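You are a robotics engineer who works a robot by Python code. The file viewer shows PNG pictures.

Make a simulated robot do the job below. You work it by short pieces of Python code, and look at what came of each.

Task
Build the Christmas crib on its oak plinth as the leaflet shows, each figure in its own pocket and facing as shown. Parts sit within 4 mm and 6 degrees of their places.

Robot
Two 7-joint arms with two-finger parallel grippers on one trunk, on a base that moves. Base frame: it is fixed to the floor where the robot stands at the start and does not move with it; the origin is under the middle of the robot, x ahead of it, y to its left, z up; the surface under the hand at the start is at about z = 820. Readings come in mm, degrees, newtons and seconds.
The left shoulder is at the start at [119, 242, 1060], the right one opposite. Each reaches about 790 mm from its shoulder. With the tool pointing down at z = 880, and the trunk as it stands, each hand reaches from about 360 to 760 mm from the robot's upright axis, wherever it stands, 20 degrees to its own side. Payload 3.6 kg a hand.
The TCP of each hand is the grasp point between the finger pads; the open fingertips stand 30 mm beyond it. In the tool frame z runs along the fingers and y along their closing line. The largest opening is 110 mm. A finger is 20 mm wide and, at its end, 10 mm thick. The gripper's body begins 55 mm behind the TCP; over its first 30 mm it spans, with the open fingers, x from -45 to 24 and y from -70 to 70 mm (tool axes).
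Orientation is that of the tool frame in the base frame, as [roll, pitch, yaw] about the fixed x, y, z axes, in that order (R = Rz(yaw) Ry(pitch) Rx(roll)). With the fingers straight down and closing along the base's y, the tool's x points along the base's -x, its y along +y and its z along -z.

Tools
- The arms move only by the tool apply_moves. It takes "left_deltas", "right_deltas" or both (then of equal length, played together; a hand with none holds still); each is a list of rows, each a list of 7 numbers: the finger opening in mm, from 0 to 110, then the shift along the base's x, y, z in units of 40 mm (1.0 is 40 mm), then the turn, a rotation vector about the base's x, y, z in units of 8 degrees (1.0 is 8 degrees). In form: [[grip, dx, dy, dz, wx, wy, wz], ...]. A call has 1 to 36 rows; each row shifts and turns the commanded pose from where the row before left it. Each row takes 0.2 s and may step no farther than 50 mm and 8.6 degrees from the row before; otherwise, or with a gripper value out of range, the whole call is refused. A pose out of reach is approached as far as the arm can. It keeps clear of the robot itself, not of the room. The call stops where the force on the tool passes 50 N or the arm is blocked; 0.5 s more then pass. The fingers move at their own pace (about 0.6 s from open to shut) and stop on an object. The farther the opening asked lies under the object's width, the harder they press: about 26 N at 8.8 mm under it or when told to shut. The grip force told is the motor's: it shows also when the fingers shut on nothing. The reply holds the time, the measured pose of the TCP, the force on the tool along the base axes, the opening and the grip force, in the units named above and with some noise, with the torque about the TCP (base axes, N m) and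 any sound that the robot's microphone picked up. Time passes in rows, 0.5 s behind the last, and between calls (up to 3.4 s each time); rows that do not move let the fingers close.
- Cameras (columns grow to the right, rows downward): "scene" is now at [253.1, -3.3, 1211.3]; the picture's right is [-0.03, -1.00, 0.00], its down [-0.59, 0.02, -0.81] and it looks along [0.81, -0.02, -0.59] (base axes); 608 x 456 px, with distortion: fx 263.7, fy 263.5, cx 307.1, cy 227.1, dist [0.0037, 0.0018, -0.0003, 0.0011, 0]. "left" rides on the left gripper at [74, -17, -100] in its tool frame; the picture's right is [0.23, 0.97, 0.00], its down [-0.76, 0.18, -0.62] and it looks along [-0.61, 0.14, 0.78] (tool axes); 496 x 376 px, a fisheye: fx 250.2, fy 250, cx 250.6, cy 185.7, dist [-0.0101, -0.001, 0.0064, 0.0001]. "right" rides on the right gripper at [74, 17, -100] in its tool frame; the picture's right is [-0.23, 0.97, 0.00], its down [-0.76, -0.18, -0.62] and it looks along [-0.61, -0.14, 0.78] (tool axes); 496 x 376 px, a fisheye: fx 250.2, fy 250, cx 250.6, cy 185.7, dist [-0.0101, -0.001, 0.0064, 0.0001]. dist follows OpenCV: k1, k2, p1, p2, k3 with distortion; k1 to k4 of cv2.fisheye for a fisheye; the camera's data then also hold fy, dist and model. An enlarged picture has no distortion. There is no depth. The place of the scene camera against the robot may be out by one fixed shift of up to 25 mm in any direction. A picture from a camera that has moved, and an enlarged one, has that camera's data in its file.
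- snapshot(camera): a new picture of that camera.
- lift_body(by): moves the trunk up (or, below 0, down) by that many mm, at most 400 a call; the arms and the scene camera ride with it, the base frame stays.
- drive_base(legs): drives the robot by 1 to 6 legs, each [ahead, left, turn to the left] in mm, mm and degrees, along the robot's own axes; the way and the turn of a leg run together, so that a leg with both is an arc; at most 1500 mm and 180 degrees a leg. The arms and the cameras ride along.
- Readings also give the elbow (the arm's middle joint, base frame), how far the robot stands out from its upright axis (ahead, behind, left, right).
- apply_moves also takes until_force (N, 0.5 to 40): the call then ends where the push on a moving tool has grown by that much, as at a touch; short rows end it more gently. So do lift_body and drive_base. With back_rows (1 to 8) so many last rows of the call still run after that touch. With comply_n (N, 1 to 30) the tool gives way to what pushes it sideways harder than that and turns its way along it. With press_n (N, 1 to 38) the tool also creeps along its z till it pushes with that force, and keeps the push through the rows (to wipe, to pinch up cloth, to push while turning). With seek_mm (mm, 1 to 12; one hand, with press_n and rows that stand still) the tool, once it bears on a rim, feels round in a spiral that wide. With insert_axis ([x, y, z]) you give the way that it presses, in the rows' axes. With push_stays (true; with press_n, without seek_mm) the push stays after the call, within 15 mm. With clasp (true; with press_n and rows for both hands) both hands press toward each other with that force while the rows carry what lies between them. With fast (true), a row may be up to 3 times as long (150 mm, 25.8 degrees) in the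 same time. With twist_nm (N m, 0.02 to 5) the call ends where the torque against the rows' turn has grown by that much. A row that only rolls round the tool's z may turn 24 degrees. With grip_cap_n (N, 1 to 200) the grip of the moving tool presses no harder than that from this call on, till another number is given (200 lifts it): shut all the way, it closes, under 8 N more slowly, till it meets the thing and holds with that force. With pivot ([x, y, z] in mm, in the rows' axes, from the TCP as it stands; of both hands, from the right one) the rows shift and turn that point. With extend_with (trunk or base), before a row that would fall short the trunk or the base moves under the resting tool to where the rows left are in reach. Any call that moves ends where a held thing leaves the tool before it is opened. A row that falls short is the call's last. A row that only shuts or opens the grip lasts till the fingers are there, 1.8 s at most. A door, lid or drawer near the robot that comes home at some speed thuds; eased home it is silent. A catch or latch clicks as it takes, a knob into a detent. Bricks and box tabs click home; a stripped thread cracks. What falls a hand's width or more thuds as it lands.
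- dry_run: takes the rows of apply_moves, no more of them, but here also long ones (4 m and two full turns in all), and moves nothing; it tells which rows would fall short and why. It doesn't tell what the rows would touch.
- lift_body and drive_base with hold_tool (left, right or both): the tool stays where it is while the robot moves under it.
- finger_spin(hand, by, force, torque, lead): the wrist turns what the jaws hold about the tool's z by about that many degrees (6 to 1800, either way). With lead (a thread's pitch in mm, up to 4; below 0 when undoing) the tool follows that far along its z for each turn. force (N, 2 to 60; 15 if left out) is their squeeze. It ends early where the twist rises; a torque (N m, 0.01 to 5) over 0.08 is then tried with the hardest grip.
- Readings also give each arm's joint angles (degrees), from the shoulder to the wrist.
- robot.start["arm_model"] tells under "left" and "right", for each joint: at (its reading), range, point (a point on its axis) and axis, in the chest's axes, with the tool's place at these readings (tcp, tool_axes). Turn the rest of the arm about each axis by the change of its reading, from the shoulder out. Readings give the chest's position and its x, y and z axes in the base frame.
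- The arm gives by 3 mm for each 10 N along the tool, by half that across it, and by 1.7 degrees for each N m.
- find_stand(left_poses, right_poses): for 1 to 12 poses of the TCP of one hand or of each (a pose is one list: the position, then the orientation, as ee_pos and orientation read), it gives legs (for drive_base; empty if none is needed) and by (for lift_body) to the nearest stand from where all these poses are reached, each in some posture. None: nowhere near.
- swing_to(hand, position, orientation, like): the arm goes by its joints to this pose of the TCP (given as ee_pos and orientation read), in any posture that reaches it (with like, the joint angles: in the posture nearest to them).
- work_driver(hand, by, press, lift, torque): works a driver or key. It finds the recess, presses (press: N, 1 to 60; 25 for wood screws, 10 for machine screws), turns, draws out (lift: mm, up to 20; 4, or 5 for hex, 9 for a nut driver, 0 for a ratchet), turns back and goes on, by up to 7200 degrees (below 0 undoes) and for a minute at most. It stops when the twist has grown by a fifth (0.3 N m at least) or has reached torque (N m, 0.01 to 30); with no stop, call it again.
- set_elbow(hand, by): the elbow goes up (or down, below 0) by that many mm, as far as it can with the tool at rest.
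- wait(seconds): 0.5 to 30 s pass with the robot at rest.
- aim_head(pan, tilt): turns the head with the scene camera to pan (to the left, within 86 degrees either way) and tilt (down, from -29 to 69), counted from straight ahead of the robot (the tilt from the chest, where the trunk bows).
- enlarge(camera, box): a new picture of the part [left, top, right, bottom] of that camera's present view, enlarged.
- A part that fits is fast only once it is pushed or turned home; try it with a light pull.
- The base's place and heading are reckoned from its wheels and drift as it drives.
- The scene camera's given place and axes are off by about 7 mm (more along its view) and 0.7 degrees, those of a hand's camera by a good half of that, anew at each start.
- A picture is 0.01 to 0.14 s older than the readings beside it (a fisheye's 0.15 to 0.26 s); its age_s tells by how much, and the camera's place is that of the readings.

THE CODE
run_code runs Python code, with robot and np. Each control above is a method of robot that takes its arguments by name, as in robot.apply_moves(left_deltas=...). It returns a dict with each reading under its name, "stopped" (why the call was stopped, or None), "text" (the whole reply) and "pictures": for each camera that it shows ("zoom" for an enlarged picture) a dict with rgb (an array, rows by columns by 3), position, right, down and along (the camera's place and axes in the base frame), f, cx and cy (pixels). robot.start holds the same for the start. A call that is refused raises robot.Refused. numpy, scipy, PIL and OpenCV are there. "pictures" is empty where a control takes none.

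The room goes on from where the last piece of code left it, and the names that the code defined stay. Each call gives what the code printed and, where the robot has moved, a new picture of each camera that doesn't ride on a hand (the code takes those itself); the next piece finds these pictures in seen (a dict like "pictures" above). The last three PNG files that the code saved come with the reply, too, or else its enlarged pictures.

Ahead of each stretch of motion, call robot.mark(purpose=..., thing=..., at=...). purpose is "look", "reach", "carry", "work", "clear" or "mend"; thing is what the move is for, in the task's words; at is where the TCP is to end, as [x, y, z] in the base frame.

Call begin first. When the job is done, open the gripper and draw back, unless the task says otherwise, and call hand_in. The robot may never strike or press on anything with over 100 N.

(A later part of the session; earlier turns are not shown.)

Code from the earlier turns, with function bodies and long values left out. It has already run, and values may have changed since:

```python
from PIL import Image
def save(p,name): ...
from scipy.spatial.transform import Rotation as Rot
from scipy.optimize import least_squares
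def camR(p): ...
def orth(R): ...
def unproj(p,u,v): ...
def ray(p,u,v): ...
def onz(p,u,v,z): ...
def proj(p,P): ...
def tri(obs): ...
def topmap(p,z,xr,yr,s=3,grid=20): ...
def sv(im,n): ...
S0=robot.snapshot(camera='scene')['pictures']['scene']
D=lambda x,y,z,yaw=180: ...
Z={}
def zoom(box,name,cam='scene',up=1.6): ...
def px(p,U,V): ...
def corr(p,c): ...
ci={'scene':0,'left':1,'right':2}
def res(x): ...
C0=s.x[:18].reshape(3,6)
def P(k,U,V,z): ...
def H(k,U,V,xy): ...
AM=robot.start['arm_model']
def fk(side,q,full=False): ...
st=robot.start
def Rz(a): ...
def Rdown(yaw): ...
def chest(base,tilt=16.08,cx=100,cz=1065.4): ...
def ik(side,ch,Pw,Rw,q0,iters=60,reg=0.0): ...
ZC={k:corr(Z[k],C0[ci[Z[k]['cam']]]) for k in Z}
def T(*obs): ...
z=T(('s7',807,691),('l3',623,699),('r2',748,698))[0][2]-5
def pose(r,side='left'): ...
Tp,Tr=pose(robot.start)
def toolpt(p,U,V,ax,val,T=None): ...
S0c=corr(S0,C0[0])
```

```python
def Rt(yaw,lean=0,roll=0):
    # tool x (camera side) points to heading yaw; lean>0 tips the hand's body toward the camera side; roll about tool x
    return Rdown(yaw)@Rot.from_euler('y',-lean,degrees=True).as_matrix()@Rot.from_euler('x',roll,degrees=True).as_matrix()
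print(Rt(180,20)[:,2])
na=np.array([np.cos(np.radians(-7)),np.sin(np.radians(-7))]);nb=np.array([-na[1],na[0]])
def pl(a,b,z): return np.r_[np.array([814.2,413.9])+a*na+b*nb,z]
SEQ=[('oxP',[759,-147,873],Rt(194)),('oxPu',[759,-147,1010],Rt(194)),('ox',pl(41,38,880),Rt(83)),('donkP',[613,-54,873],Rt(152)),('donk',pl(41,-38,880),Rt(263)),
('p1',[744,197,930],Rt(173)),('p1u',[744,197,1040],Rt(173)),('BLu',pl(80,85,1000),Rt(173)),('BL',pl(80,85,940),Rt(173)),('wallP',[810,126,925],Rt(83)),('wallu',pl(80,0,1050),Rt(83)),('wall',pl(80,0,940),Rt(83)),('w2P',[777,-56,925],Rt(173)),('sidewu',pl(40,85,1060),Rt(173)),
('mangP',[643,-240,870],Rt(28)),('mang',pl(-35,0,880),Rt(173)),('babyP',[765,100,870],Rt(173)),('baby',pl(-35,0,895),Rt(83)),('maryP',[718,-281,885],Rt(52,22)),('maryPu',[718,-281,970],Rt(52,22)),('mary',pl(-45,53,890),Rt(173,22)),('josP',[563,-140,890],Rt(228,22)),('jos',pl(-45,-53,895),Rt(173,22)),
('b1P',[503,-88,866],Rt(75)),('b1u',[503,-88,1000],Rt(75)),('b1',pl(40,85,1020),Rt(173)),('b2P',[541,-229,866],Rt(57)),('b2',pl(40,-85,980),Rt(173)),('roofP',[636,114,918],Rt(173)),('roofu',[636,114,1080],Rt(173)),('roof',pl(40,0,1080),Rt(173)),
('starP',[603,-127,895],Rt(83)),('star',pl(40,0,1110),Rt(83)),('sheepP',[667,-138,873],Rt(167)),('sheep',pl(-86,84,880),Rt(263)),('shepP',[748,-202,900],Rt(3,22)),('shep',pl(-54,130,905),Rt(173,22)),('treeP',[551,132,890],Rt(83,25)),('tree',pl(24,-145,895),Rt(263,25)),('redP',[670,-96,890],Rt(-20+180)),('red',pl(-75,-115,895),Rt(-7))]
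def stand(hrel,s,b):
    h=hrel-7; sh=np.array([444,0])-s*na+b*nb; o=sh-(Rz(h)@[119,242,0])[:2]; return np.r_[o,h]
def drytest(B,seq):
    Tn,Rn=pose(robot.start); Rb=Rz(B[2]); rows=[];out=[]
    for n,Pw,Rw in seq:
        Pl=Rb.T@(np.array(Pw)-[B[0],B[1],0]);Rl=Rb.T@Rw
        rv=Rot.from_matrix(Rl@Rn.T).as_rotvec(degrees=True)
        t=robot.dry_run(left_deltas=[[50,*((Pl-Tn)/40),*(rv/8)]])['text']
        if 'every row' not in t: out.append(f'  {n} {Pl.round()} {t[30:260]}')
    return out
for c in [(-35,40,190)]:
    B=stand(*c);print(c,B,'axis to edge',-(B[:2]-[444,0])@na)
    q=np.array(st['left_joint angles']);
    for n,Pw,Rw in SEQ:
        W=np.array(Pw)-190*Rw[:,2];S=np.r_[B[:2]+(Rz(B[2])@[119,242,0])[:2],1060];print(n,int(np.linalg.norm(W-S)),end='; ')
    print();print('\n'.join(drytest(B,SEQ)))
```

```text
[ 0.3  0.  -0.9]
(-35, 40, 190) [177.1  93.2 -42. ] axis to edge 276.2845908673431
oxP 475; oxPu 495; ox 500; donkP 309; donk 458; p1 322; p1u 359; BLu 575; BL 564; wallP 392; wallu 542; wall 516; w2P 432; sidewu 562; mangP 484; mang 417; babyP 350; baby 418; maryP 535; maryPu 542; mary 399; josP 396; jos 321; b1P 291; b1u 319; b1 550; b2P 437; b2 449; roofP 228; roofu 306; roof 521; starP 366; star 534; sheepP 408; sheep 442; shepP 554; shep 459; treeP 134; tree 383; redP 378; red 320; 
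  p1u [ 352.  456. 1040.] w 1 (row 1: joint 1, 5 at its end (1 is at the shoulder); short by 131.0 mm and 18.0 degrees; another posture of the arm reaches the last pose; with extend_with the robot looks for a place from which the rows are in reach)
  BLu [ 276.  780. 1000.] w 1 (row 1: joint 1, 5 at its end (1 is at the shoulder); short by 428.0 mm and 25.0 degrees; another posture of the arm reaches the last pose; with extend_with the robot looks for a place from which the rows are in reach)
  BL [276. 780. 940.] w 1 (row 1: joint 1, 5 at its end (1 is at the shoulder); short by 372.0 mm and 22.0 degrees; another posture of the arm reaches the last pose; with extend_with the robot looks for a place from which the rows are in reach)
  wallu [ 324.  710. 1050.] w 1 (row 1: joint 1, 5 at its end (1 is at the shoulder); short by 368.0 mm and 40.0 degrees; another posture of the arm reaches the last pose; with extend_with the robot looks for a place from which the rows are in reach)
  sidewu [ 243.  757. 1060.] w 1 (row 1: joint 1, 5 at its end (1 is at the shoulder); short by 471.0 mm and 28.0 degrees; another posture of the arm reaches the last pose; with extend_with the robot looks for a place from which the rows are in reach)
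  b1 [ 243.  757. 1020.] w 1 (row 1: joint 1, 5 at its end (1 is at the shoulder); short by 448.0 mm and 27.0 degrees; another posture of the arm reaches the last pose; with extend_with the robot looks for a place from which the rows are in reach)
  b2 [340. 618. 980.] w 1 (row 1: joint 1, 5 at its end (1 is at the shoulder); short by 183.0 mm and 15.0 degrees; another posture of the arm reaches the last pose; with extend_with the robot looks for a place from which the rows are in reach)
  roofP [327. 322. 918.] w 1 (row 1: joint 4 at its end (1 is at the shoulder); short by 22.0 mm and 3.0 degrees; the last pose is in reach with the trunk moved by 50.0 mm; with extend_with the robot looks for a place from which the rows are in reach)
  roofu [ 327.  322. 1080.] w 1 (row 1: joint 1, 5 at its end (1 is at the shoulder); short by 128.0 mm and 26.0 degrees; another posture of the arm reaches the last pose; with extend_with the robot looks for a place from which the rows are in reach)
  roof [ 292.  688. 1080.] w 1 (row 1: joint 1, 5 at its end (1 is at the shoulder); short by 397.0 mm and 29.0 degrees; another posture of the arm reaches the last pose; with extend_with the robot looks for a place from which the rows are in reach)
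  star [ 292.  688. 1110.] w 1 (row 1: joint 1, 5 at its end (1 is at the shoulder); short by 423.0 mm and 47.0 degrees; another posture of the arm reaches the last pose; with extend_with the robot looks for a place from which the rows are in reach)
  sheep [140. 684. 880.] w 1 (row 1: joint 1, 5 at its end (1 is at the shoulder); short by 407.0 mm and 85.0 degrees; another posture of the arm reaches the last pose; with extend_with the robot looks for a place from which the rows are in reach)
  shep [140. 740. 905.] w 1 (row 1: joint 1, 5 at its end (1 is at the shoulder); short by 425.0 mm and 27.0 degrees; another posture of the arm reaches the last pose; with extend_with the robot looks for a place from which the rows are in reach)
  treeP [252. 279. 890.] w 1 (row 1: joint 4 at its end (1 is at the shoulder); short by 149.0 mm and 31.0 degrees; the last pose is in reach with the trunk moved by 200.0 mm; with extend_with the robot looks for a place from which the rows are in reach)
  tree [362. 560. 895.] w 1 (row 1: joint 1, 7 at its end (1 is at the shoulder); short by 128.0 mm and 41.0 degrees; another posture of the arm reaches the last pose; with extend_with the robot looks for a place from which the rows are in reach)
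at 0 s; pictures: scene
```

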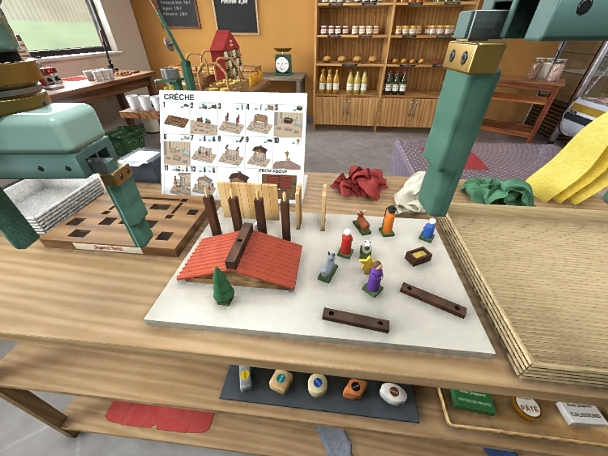

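```python
rg=np.array(AM['left']['range'])
def ikopt(ch,Pw,Rw,q0,side='left'):
    R,p=ch;Pt=R.T@(np.array(Pw)-p);Rt_=R.T@Rw;mid=rg.mean(1);hw=(rg[:,1]-rg[:,0])/2
    def f(q):
        T,Rc=fk(side,q);z=(q-mid)/hw
        return np.r_[Pt-T,200*Rot.from_matrix(Rt_@Rc.T).as_rotvec(),2*z**5]
    s=least_squares(f,np.clip(q0,rg[:,0]+1,rg[:,1]-1),bounds=(rg[:,0],rg[:,1]),max_nfev=40)
    return s.x,np.linalg.norm(s.fun[:6])
import time
for c in [(-35,40,190),(-20,40,190)]:
    B=stand(*c);print(c,B);ch=chest(B)
    for n,Pw,Rw in SEQ:
        o=''
        for q0 in ([100,45,-70,80,120,-120,60],[80,45,-50,80,0,120,0]):
            q,e=ikopt(ch,Pw,Rw,np.array(q0,float));o+=f' {q.round().astype(int)} e{e:.0f} m{int(min((q-rg[:,0]).min(),(rg[:,1]-q).min()))} |'
        print(n.ljust(7),o)
```

```text
(-35, 40, 190) [177.1  93.2 -42. ]
oxP      [ 113   37 -100   87  128 -102  137] e0 m35 | [ 115   37 -102   87 -114  100 -106] e0 m44 |
oxPu     [ 130   34 -102   81  148 -117  140] e0 m15 | [ 131   34 -103   81 -109  116 -118] e0 m39 |
ox       [ 100  110  -85   79  127 -109  -51] e0 m36 | [104  35  87  79  55 115 -26] e0 m49 |
donkP    [ 116   49 -101  129  124 -100  125] e0 m14 | [ 117   49 -102  129 -117   99 -117] e0 m14 |
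donk     [ 62 113 -63  92 132 -89 132] e0 m31 | [ -47   70   75   92 -143  126 -117] e0 m19 |
p1       [  60  109  -41  127  136 -103   90] e0 m17 | [103 -15  75 127  37 130  57] e0 m7 |
p1u      [  44  122  -16  118  158 -109   86] e0 m6 | [119 -15  67 118  16 135  56] e0 m8 |
BLu      [  52   99  -19   46  135 -137   37] e0 m26 | [133  48  78  46  31 118  79] e0 m36 |
BL       [  84   99  -59   52  130 -124   32] e0 m34 | [122  48  84  52  42 112  78] e0 m48 |
wallP    [ 115   84  -90  110  136 -122   14] e0 m27 | [100 -18  73 110  40 135 -16] e0 m4 |
wallu    [  39  111  -18   63  152 -131  -40] e0 m12 | [137  31  79  63  24 119 -13] e0 m33 |
wall     [  77  103  -57   73  135 -118  -43] e0 m29 | [119  30  86  73  43 111 -15] e0 m51 |
w2P      [ 118   54  -97   99  134 -112  117] e0 m29 | [ 124   53 -105   99 -113  107 -134] e0 m37 |
sidewu   [  50  113  -30   53  152 -135   38] e0 m12 | [141  44  69  53  23 125  68] e0 m29 |
mangP    [ 105   19  -88   84  125 -111   -8] e0 m39 | [ 114   18 -101   84 -112   98  105] e0 m40 |
mang     [  94  124  -84  103  127 -102   46] e0 m22 | [111  25  90 103  53 105  54] e0 m40 |
babyP    [ 101   83  -85  120  125 -110  108] e0 m23 | [ 108   83  -92  120 -125  109 -143] e0 m23 |
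baby     [  93  124  -81  103  130 -105  -43] e0 m22 | [114  25  88 103  50 104 -36] e0 m40 |
maryP    [  91   18  -61   66  117 -109   -9] e0 m41 | [ 106   22  -90   66 -101   88  110] e0 m45 |
maryPu   [ 101   17  -61   63  127 -118   -2] e0 m36 | [115  21 -90  63 -98  97 106] e0 m43 |
mary     [114 139 -89 108 111 -91  31] e0 m7 | [121  36  90 108  69 103  36] e0 m35 |
josP     [ 159  -12 -145  109  160  -64  172] e0 m0 | [ 126   13 -109  109 -113  113  -37] e0 m35 |
jos      [109 136 -88 127 107 -88  53] e0 m11 | [121  17  92 127  72 100  38] e0 m17 |
b1P      [113  29 -98 133 122 -99  71] e0 m10 | [  4 -23 -37 144  63 164  43] e94 m0 |
b1u      [ 135   30  -91  127  151 -104   66] e0 m13 | [ 141   29  -97  130  -90   95 -172] e16 m0 |
b1       [  63  111  -42   59  146 -130   37] e0 m18 | [135  43  74  59  29 119  69] e0 m34 |
b2P      [ 107   14  -92   98  125 -107   37] e0 m36 | [ 105   14  -89   98 -127  110  148] e0 m24 |
b2       [  67  110  -45   95  143 -119   65] e0 m20 | [126  12  85  95  36 109  73] e0 m34 |
roofP    [ 132   87 -103  144  143 -119  133] e10 m0 | [ 130   87 -102  144 -118  119 -128] e10 m0 |
roofu    [ 170   76 -116  135  164 -126  139] e51 m0 | [113 -23  47 131 -23 164  20] e46 m0 |
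roof     [  47  119  -28   71  159 -130   51] e0 m5 | [139  27  74  71  20 122  69] e0 m30 |
starP    [ 115   36  -95  116  129 -105   58] e0 m27 | [ 29 -23 -16 128  74 164  46] e109 m0 |
star     [  41  121  -23   66  164 -135  -38] e0 m0 | [143  27  72  66  14 127 -22] e0 m26 |
sheepP   [ 114   38  -99  106  126 -101  128] e0 m38 | [ 116   37 -103  106 -114   98 -114] e0 m38 |
sheep    [  95  133  -87   97  128 -100  119] e0 m13 | [ -58   47   91   97 -146  129 -139] e0 m7 |
shepP    [ 100   23  -72   57  146 -130  -51] e0 m18 | [111  24 -98  57 -98 113  41] e0 m47 |
shep     [ 128  137  -84   92  114 -109   22] e0 m10 | [123  50  84  92  66 108  37] e0 m46 |
treeP    [ 125  116 -107  144  140  -94   -2] e78 m0 | [ 144  120 -119  144 -105  107  119] e78 m0 |
tree     [  4 133 -24 112 126 -75 161] e0 m11 | [  13  120  -20  112 -113   94  -66] e0 m27 |
redP     [ 116   45  -99  113  128 -104  122] e0 m30 | [ 119   45 -103  113 -114  100 -122] e0 m30 |
red      [  89  124  -76  127  129 -101 -110] e0 m17 | [  82  125  -73  127 -109   95    9] e0 m17 |
(-20, 40, 190) [211.6  31.9 -27. ]
oxP      [ 113   22 -100   87  128 -100  136] e0 m35 | [ 115   22 -102   87 -111   98 -105] e0 m44 |
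oxPu     [ 128   20  -97   81  148 -115  139] e0 m15 | [ 130   20 -100   81 -105  113 -117] e0 m40 |
ox       [  84   95  -69   79  127 -109  -51] e0 m36 | [ 18 110 -28  79 -88  84  65] e0 m37 |
donkP    [ 118   34 -101  129  124  -96  123] e0 m14 | [ 119   34 -102  129 -114   95 -115] e0 m14 |
donk     [  53   96  -40   92  128 -105  141] e0 m30 | [  17  110  -21   92  -93   83 -100] e0 m36 |
p1       [ 116   87  -88  127  141 -123  103] e0 m17 | [ 89 -23  60 125  15 164  27] e10 m0 |
p1u      [ 170   78 -127  118  164 -136  111] e2 m0 | [108 -23  58 118  -3 164  26] e4 m0 |
BLu      [ 133   78  -95   46  133 -141   40] e0 m23 | [130  35  89  46  29 116  80] e0 m40 |
BL       [ 113   83  -82   52  127 -128   34] e0 m35 | [121  33  92  52  39 109  80] e0 m49 |
wallP    [ 119   69  -96  110  135 -116   10] e0 m28 | [-25 120  38 110 -98  91 120] e0 m26 |
wallu    [ 151   77 -112   63  152 -152  -23] e0 m11 | [  3 121   2  63 -95 114  50] e0 m26 |
wall     [ 113   86  -84   73  133 -128  -37] e0 m31 | [  3 113  -5  73 -91  95  64] e0 m34 |
w2P      [ 118   39  -96   99  135 -110  115] e0 m29 | [ 123   38 -104   99 -109  103 -133] e0 m39 |
sidewu   [ 164   80 -119   53  153 -164   62] e0 m0 | [138  31  83  53  21 122  71] e0 m32 |
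mangP    [ 105    4  -89   84  125 -111   -9] e0 m26 | [ 114    3 -100   84 -111   98  105] e0 m26 |
mang     [  81  110  -72  103  128 -100   45] e0 m36 | [103  11  86 103  53 116  47] e0 m33 |
babyP    [ 109   68  -93  120  125 -108  106] e0 m23 | [ 119   68 -105  120 -119  102 -140] e0 m23 |
baby     [  79  111  -68  103  130 -102  -44] e0 m34 | [ 55 116 -55 103 -98  87  76] e0 m31 |
maryP    [  94    5  -69   66  119 -105  -10] e0 m27 | [ 106    7  -90   66 -100   88  110] e0 m30 |
maryPu   [ 103    3  -65   63  129 -115   -3] e0 m26 | [116   6 -89  63 -96  96 107] e0 m29 |
mary     [104 124 -88 108 112 -80  27] e0 m22 | [118  22  93 108  69 105  36] e0 m35 |
josP     [ 162  -21 -132  109  160  -64  172] e0 m0 | [ 126   -1 -105  109 -112  112  -37] e0 m22 |
jos      [ 96 121 -82 127 106 -79  50] e0 m17 | [118   2  94 127  71 104  37] e0 m17 |
b1P      [115  14 -97 133 122 -96  70] e0 m10 | [  89   13  -78  133 -149  137  168] e0 m4 |
b1u      [ 133   17  -85  127  150 -102   64] e0 m13 | [ 107    9  -62  127 -129  145  166] e0 m5 |
b1       [ 145   86  -99   59  145 -158   58] e0 m6 | [133  30  85  59  27 116  71] e0 m37 |
b2P      [ 107   -1  -92   98  125 -107   37] e0 m21 | [ 105   -1  -90   98 -127  110  148] e0 m21 |
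b2       [ 125   88  -89   95  147 -141   82] e0 m17 | [121  -2  85  95  37 115  68] e0 m20 |
roofP    [ 136   72 -110  144  138 -107  124] e10 m0 | [100 -23  72 144   1 164   3] e105 m0 |
roofu    [ 170   64 -116  134  164 -115  123] e32 m0 | [112 -23  42 136 -28 164  -1] e101 m0 |
roof     [ 170   79 -126   70  164 -164   81] e12 m0 | [138  14  84  71  19 121  70] e0 m32 |
starP    [ 115   21  -95  116  129 -102   57] e0 m27 | [  98   20  -77  116 -139  129  160] e0 m12 |
star     [ 170   75 -125   65  164 -164  -12] e22 m0 | [ 15 125  -5  66 -98 123  45] e0 m21 |
sheepP   [115  22 -99 106 126 -99 126] e0 m37 | [ 117   22 -102  106 -111   95 -113] e0 m38 |
sheep    [ 86 119 -80  97 129 -98 118] e0 m27 | [  67  121  -73   97  -97   85 -119] e0 m25 |
shepP    [ 100    8  -74   57  146 -130  -51] e0 m18 | [112   9 -98  57 -97 112  41] e0 m32 |
shep     [115 123 -88  92 118 -92  16] e0 m23 | [123  36  91  92  65 103  39] e0 m46 |
treeP    [ 141  102 -124  144  140  -92   -4] e78 m0 | [ 132  101 -117  144  -94   90  122] e78 m0 |
tree     [ 155   72 -147  108  124 -115  172] e25 m0 | [ -12  121   10  112 -116   98  -67] e0 m25 |
redP     [ 117   30  -99  113  128 -101  120] e0 m30 | [ 120   30 -102  113 -110   97 -121] e0 m30 |
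red      [  73  111  -60  127  128  -99 -112] e0 m17 | [  56  116  -50  127 -103   87   11] e0 m17 |
at 0 s; pictures: none, as the robot has not moved
```

```python
def drypath(B,seq,r0=None):
    Tn,Rn=pose(r0 or robot.start); Rb=Rz(B[2]); rows=[]
    for n,Pw,Rw in seq:
        Pl=Rb.T@(np.array(Pw)-[B[0],B[1],0]);Rl=Rb.T@Rw
        rv=Rot.from_matrix(Rl@Rn.T).as_rotvec(degrees=True)
        rows.append([50,*((Pl-Tn)/40),*(rv/8)]);Tn,Rn=Pl,Rl
    return robot.dry_run(left_deltas=rows)['text']
SD={n:(n,a,b) for n,a,b in SEQ}
for c in [(-20,55,245),(-10,70,270),(0,85,330)]:
    B=stand(*c);print(c,B,'axis to edge',(-(B[:2]-[444,0])@na).round())
    for n in SD:
        t=drypath(B,[('v',np.r_[B[:2]+(Rz(B[2])@[560,230,0])[:2],900],Rt(180+B[2])),SD[n]])
        if 'every row' not in t: print('  ',n,t[36:230])
```

```text
(-20, 55, 245) [203.4  88.3 -27. ] axis to edge 250.0
   josP ow 2: the arm would meet the other arm; short by 19.0 mm and 5.0 degrees; another posture of the arm reaches the last pose; with extend_with the robot looks for a place from which the rows are i
   roofu ow 2: joint 1, 5 at its end (1 is at the shoulder); short by 26.0 mm and 2.0 degrees; another posture of the arm reaches the last pose; with extend_with the robot looks for a place from which th
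   roof ow 2: joint 1, 5 at its end (1 is at the shoulder); short by 8.0 mm and 0.0 degrees; another posture of the arm reaches the last pose; with extend_with the robot looks for a place from which the
   star ow 2: joint 1, 5 at its end (1 is at the shoulder); short by 57.0 mm and 9.0 degrees; another posture of the arm reaches the last pose; with extend_with the robot looks for a place from which th
   treeP ow 2: joint 4 at its end (1 is at the shoulder); short by 102.0 mm and 28.0 degrees; the last pose is in reach with the trunk moved by 150.0 mm; with extend_with the robot looks for a place from
   tree ow 2: joint 3, 7 at its end (1 is at the shoulder); short by 24.0 mm and 12.0 degrees; another posture of the arm reaches the last pose; with extend_with the robot looks for a place from which t
(-10, 70, 270) [222.9  79.9 -17. ] axis to edge 229.0
   maryP ow 2: joint 2 at its end (1 is at the shoulder); short by 20.0 mm and 5.0 degrees; the last pose is in reach with the trunk moved by -100.0 mm; with extend_with the robot looks for a place from 
   maryPu ow 2: joint 2 at its end (1 is at the shoulder); short by 29.0 mm and 7.0 degrees; no clear posture reaches the last pose from here; it does with the base 100.0 mm ahead and 0.0 to the left; it 
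   josP ow 2: the arm would meet the other arm; short by 68.0 mm and 13.0 degrees; another posture of the arm reaches the last pose; with extend_with the robot looks for a place from which the rows are 
   b1u ow 2: the arm would meet the other arm; short by 66.0 mm and 14.0 degrees; another posture of the arm reaches the last pose; with extend_with the robot looks for a place from which the rows are 
   b2P ow 2: joint 2 at its end (1 is at the shoulder); short by 5.0 mm and 1.0 degrees; no clear posture reaches the last pose from here; it does with the base -71.0 mm ahead and -71.0 to the left; it
   roofu ow 2: joint 5 at its end (1 is at the shoulder); short by 20.0 mm and 1.0 degrees; another posture of the arm reaches the last pose; with extend_with the robot looks for a place from which the r
   shepP ow 2: joint 2 at its end (1 is at the shoulder); short by 29.0 mm and 13.0 degrees; the last pose is in reach with the trunk moved by -100.0 mm; with extend_with the robot looks for a place from
   treeP ow 2: joint 4 at its end (1 is at the shoulder); short by 89.0 mm and 27.0 degrees; the last pose is in reach with the trunk moved by 150.0 mm; with extend_with the robot looks for a place from 
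   tree ow 2: joint 3, 7 at its end (1 is at the shoulder); short by 4.0 mm and 4.0 degrees; another posture of the arm reaches the last pose; with extend_with the robot looks for a place from which the
(0, 85, 330) [252.2 112.2  -7. ] axis to edge 204.0
   oxP ow 2: joint 2 at its end (1 is at the shoulder); short by 34.0 mm and 2.0 degrees; no clear posture reaches the last pose from here; it does with the base 100.0 mm ahead and 0.0 to the left; it 
   oxPu ow 2: joint 2 at its end (1 is at the shoulder); short by 48.0 mm and 2.0 degrees; no clear posture reaches the last pose from here; it does with the base 0.0 mm ahead and -100.0 to the left; it
   mangP ow 2: joint 2 at its end (1 is at the shoulder); short by 114.0 mm and 31.0 degrees; no clear posture reaches the last pose from here; it does with the base 0.0 mm ahead and -200.0 to the left; 
   maryP ow 2: joint 2 at its end (1 is at the shoulder); short by 117.0 mm and 25.0 degrees; no clear posture reaches the last pose from here; it does with the base 0.0 mm ahead and -200.0 to the left; 
   maryPu ow 2: joint 2 at its end (1 is at the shoulder); short by 121.0 mm and 25.0 degrees; no clear posture reaches the last pose from here; it does with the base 0.0 mm ahead and -200.0 to the left; 
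   josP ow 2: the arm would meet the other arm; short by 149.0 mm and 18.0 degrees; no clear posture reaches the last pose from here; it does with the base 0.0 mm ahead and -100.0 to the left; it does w
   b1u ow 2: the arm would meet the other arm; short by 184.0 mm and 36.0 degrees; another posture of the arm reaches the last pose; with extend_with the robot looks for a place from which the rows are
   b2P ow 2: joint 2 at its end (1 is at the shoulder); short by 115.0 mm and 23.0 degrees; no clear posture reaches the last pose from here; it does with the base -141.0 mm ahead and -141.0 to the lef
   sheepP ow 2: joint 2 at its end (1 is at the shoulder); short by 3.0 mm and 0.0 degrees; no clear posture reaches the last pose from here; it does with the base -71.0 mm ahead and -71.0 to the left; it
   shepP ow 2: joint 2 at its end (1 is at the shoulder); short by 103.0 mm and 36.0 degrees; no clear posture reaches the last pose from here; it does with the base 0.0 mm ahead and -200.0 to the left; 
   treeP ow 2: joint 4 at its end (1 is at the shoulder); short by 78.0 mm and 23.0 degrees; the last pose is in reach with the trunk moved by 100.0 mm; with extend_with the robot looks for a place from
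at 0 s; pictures: scene
```

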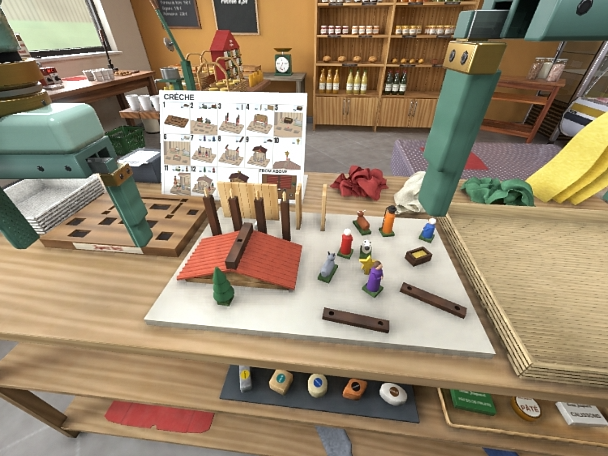

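```python
B=stand(-22,40,228);print(B,(-(B[:2]-[444,0])@na))
def leg_to(cur,B):
    d=Rz(cur[2]).T[:2,:2]@(np.array(B[:2])-cur[:2]);th=np.radians(B[2]-cur[2])
    V=np.eye(2) if abs(th)<1e-6 else np.array([[np.sin(th),-(1-np.cos(th))],[1-np.cos(th),np.sin(th)]])/th
    return [*map(float,np.linalg.solve(V,d)),float(B[2]-cur[2])]
leg=leg_to(np.array(robot.start['robot x, y, heading']),B);print(leg)
robot.mark(purpose='reach',thing='crib parts and plinth',at=[736,44,1072])
r=robot.drive_base(legs=[leg]);print(r['text']);LAST=r
```

```text
[210.7  77.2 -29. ] 240.98967430009841
[183.9788030080525, 131.08616778260182, -28.9]
t: 3.4
left_ee_pos: [728.0, 48.7, 1073.0]
left_orientation: [179.9, -0.1, 151.1]
left_force: [0.0, 0.0, 0.0]
left_torque: [0.0, -0.02, 0.02]
left_grip_width: 110.1
left_grasp_force: 0.0
left_joint angles: [141.3, 48.0, -96.8, 106.5, 163.8, -127.5, 105.6]
left_elbow: [696.3, 327.9, 1192.7]
right_ee_pos: [473.7, -232.9, 1165.8]
right_orientation: [179.9, 0.0, 151.1]
right_force: [-0.1, -0.4, -0.7]
right_torque: [-0.02, 0.02, -0.01]
right_grip_width: 109.9
right_grasp_force: 0.1
right_joint angles: [153.2, 36.1, -88.9, 105.3, -94.1, 134.3, -153.6]
right_elbow: [275.3, -416.5, 1258.7]
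trunk travel left (down, up): [-179.0, 584.0]
robot x, y, heading: [206.2, 78.5, -29.0]
stands out: [526.0, 315.0, 522.0, 463.0]
chest position: [294.3, 32.1, 1065.3]
chest axes: [[0.8408, -0.4649, -0.2772], [0.4839, 0.8751, 0.0], [0.2426, -0.1342, 0.9608]]
head pan, tilt: [-1.7, 36.2]
at 3 s; pictures: scene
```

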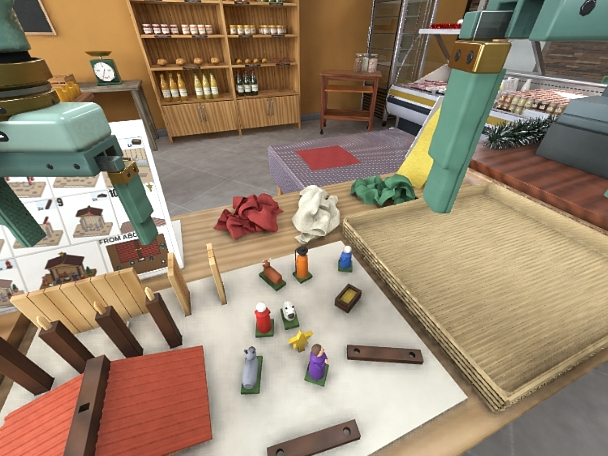

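```python
robot.mark(purpose='look',thing='plinth and parts',at=[728,49,1073])
r=robot.aim_head(pan=40,tilt=26);print(r['text']);LAST=r
p=robot.snapshot(camera='scene')['pictures']['scene'];print({k:v for k,v in p.items() if k!='rgb'})
L1=robot.snapshot(camera='left')['pictures']['left'];R1=robot.snapshot(camera='right')['pictures']['right']
Image.fromarray(L1['rgb']).resize((992,752),Image.LANCZOS).save('a.png');Image.fromarray(R1['rgb']).resize((992,752),Image.LANCZOS).save('b.png')
```

```text
t: 4.9
left_ee_pos: [727.6, 48.9, 1073.2]
left_orientation: [179.9, -0.1, 151.1]
left_force: [0.0, -0.4, 0.2]
left_torque: [0.02, 0.0, 0.02]
left_grip_width: 110.1
left_grasp_force: 0.0
left_joint angles: [141.3, 48.0, -96.8, 106.5, 163.8, -127.5, 105.6]
left_elbow: [696.3, 327.9, 1192.7]
right_ee_pos: [473.3, -232.7, 1166.0]
right_orientation: [179.9, 0.0, 151.1]
right_force: [-0.5, 0.4, 0.4]
right_torque: [0.02, 0.02, 0.0]
right_grip_width: 109.9
right_grasp_force: 0.1
right_joint angles: [153.2, 36.1, -88.9, 105.3, -94.1, 134.3, -153.6]
right_elbow: [275.3, -416.5, 1258.7]
trunk travel left (down, up): [-179.0, 584.0]
robot x, y, heading: [206.1, 78.5, -29.0]
stands out: [526.0, 315.0, 522.0, 463.0]
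chest position: [293.9, 32.3, 1065.4]
chest axes: [[0.841, -0.4648, -0.277], [0.4837, 0.8752, 0.0], [0.2424, -0.1339, 0.9609]]
head pan, tilt: [40.0, 26.0]
{'position': array([ 446.6,   35.9, 1232.3]), 'right': array([ 0.2, -1. , -0. ]), 'down': array([-0.4, -0.1, -0.9]), 'along': array([ 0.9,  0.2, -0.4]), 'f': 263.7, 'cx': 307.1, 'cy': 227.1, 'fy': 263.5, 'dist': array([ 0.,  0., -0.,  0.,  0.]), 'model': 'radial', 'age_s': 0.017}
at 5 s; pictures: scene, a.png, b.png
```

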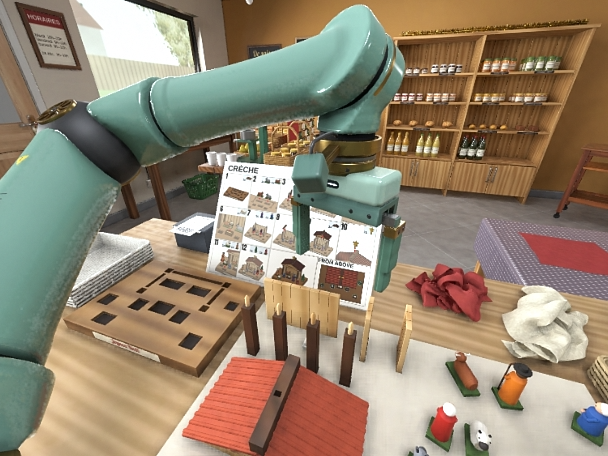

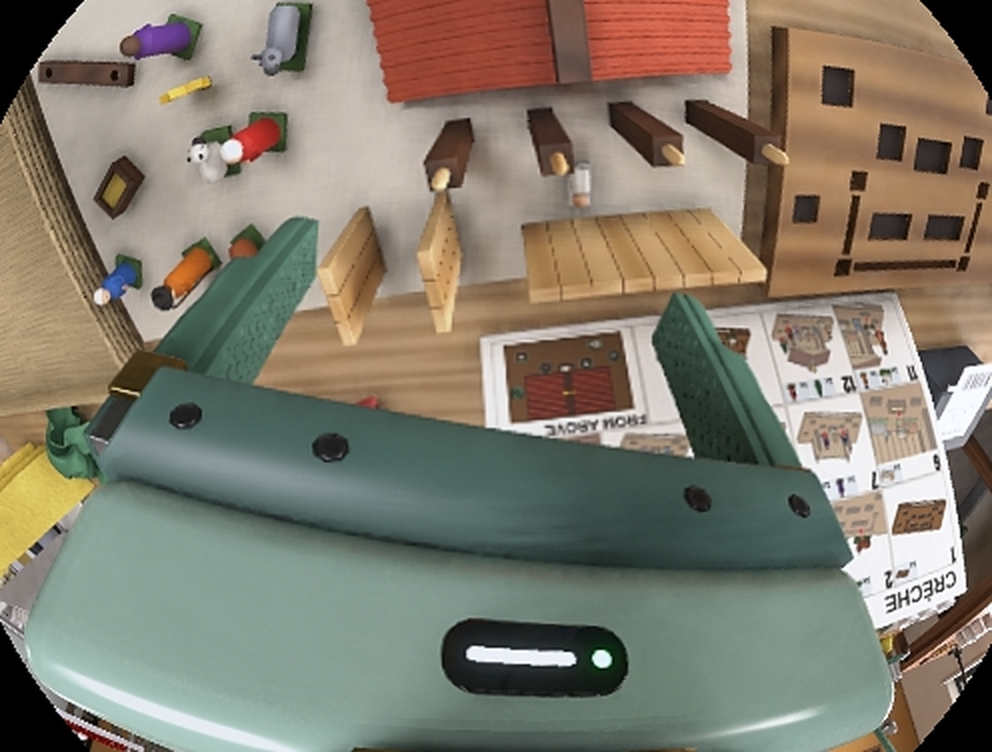

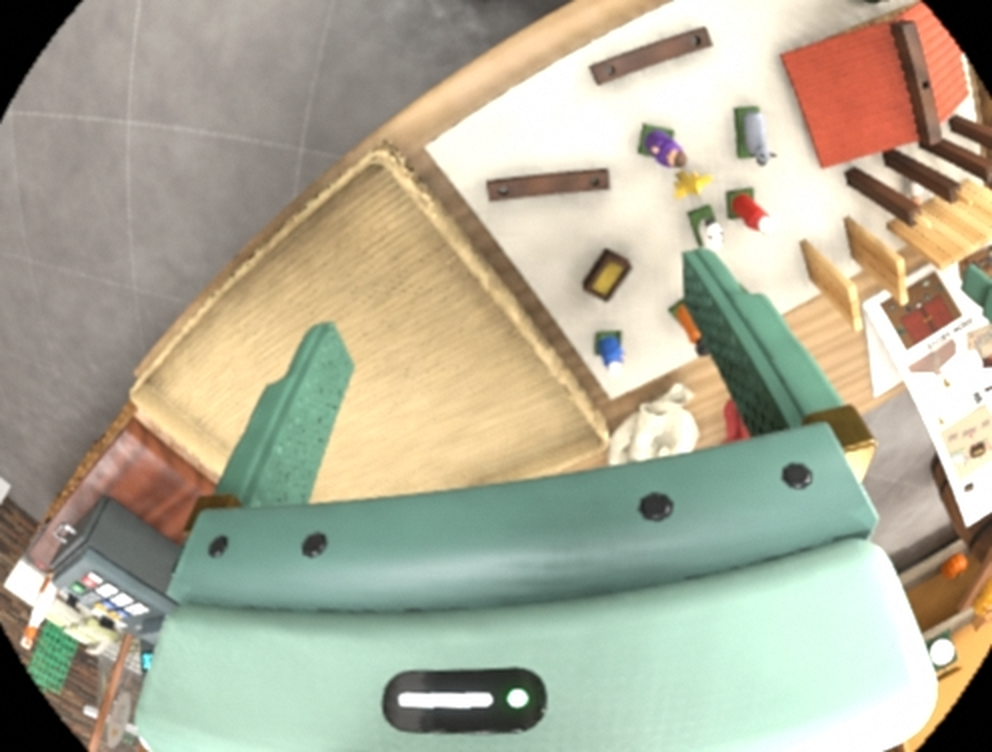

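```python
np.set_printoptions(precision=2,suppress=True)
Z['a1']=zoom([262,245,372,310],'a.png',up=2)
Z['a2']=zoom([205,225,285,290],'b.png',up=2)
p=zoom([240,158,335,222],'c.png',cam='left',up=2);Z['a3']=p
Image.open('c.png').rotate(180).save('c.png')
```

```text
at 5 s; pictures: a.png, b.png, c.png
```

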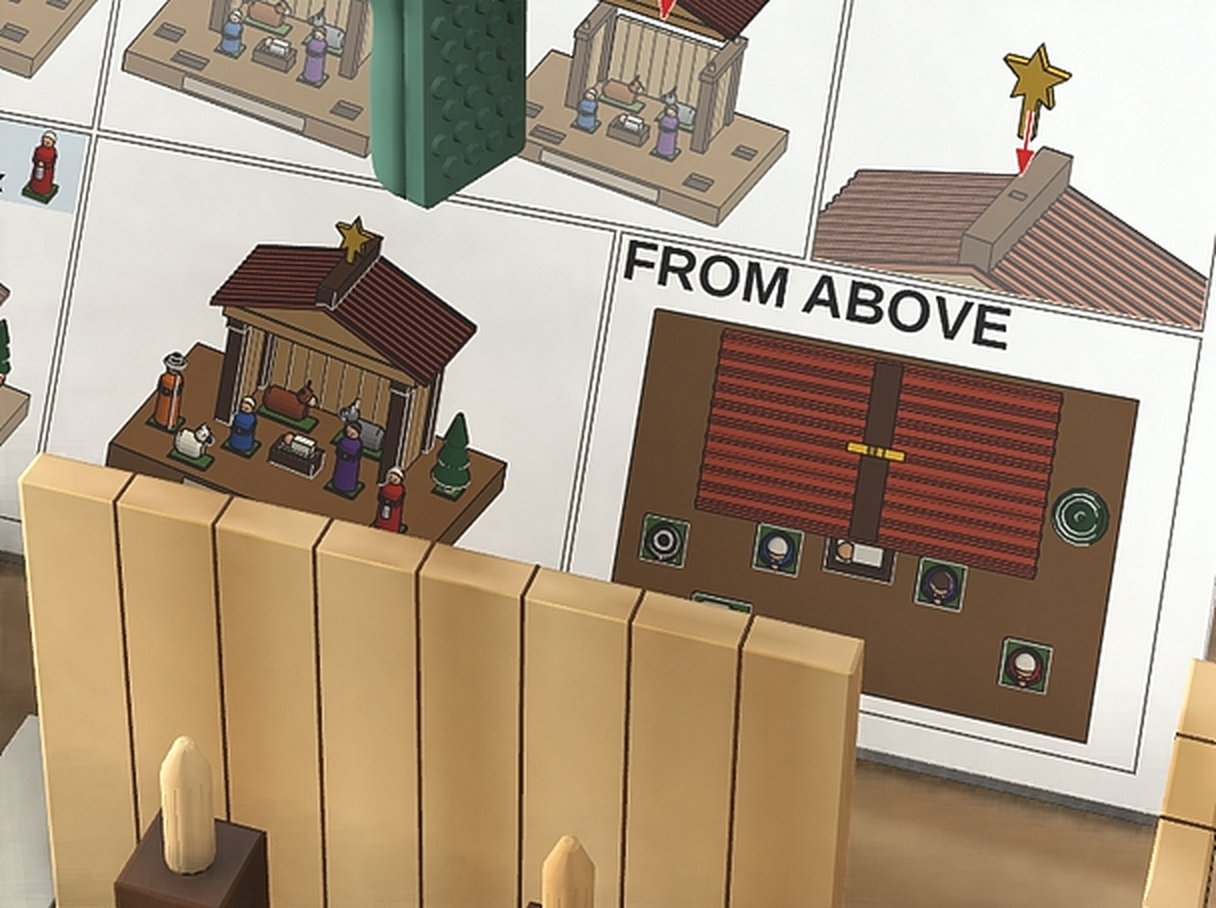

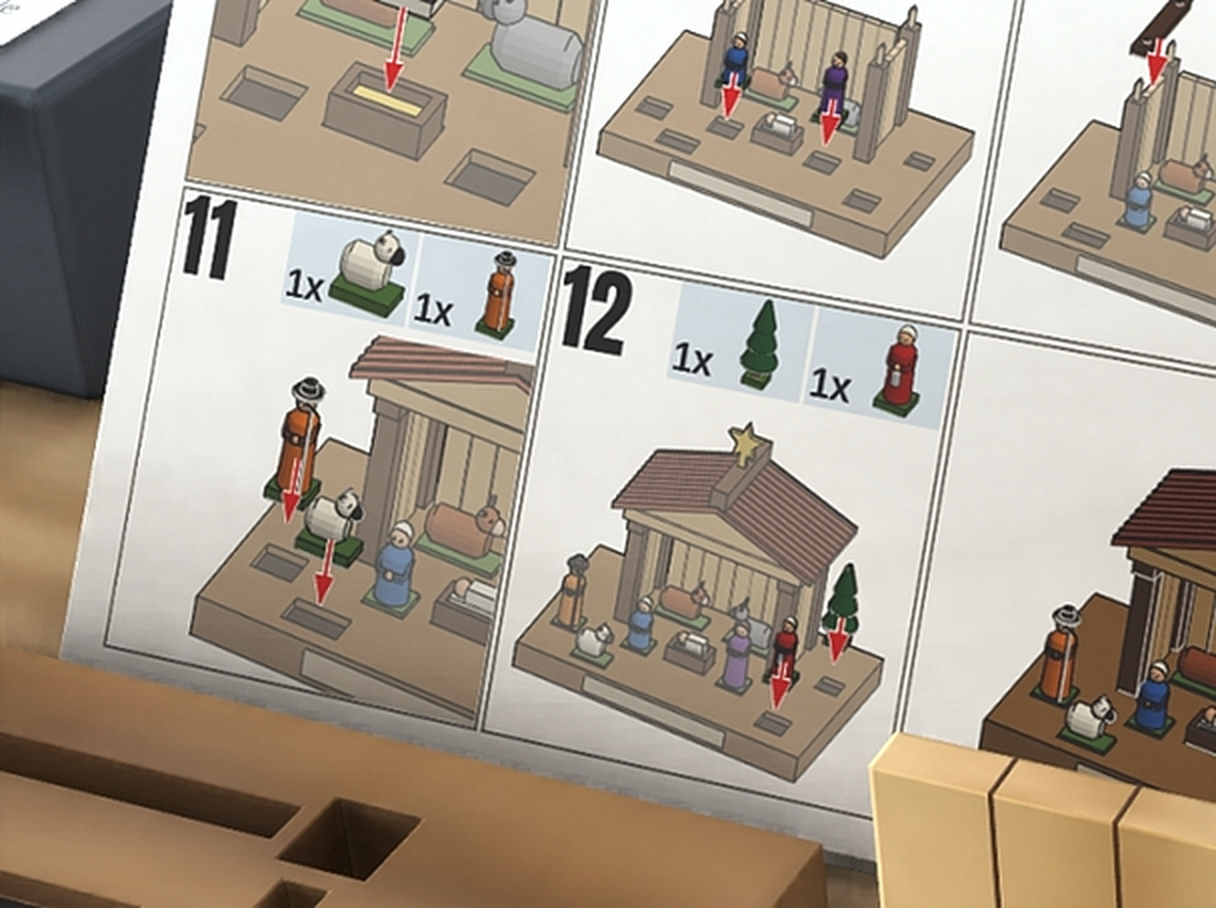

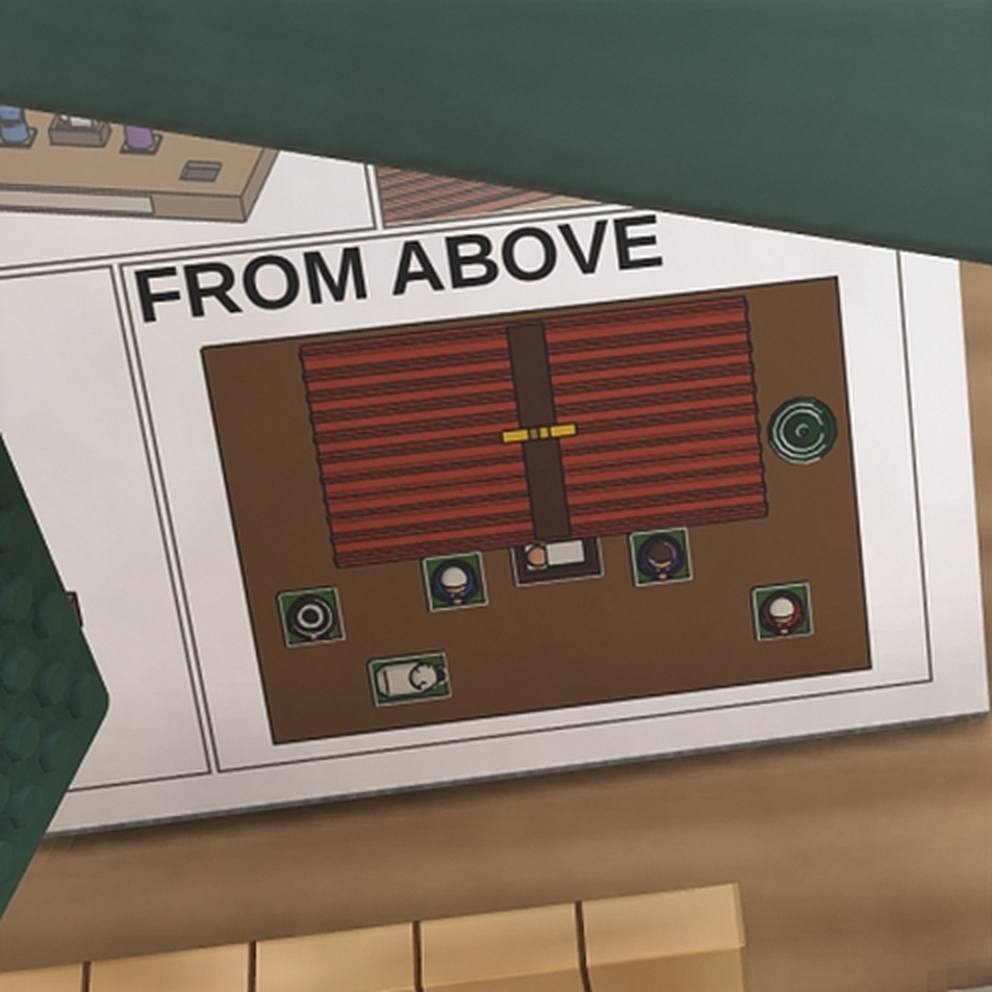

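```python
Z['p1']=zoom([60,250,250,385],'a.png',up=2)
Z['p2']=zoom([375,5,496,155],'b.png',cam='left',up=2.4)
Z['p3']=zoom([205,35,405,175],'c.png',cam='left',up=2.4)
```

```text
at 5 s; pictures: a.png, b.png, c.png
```

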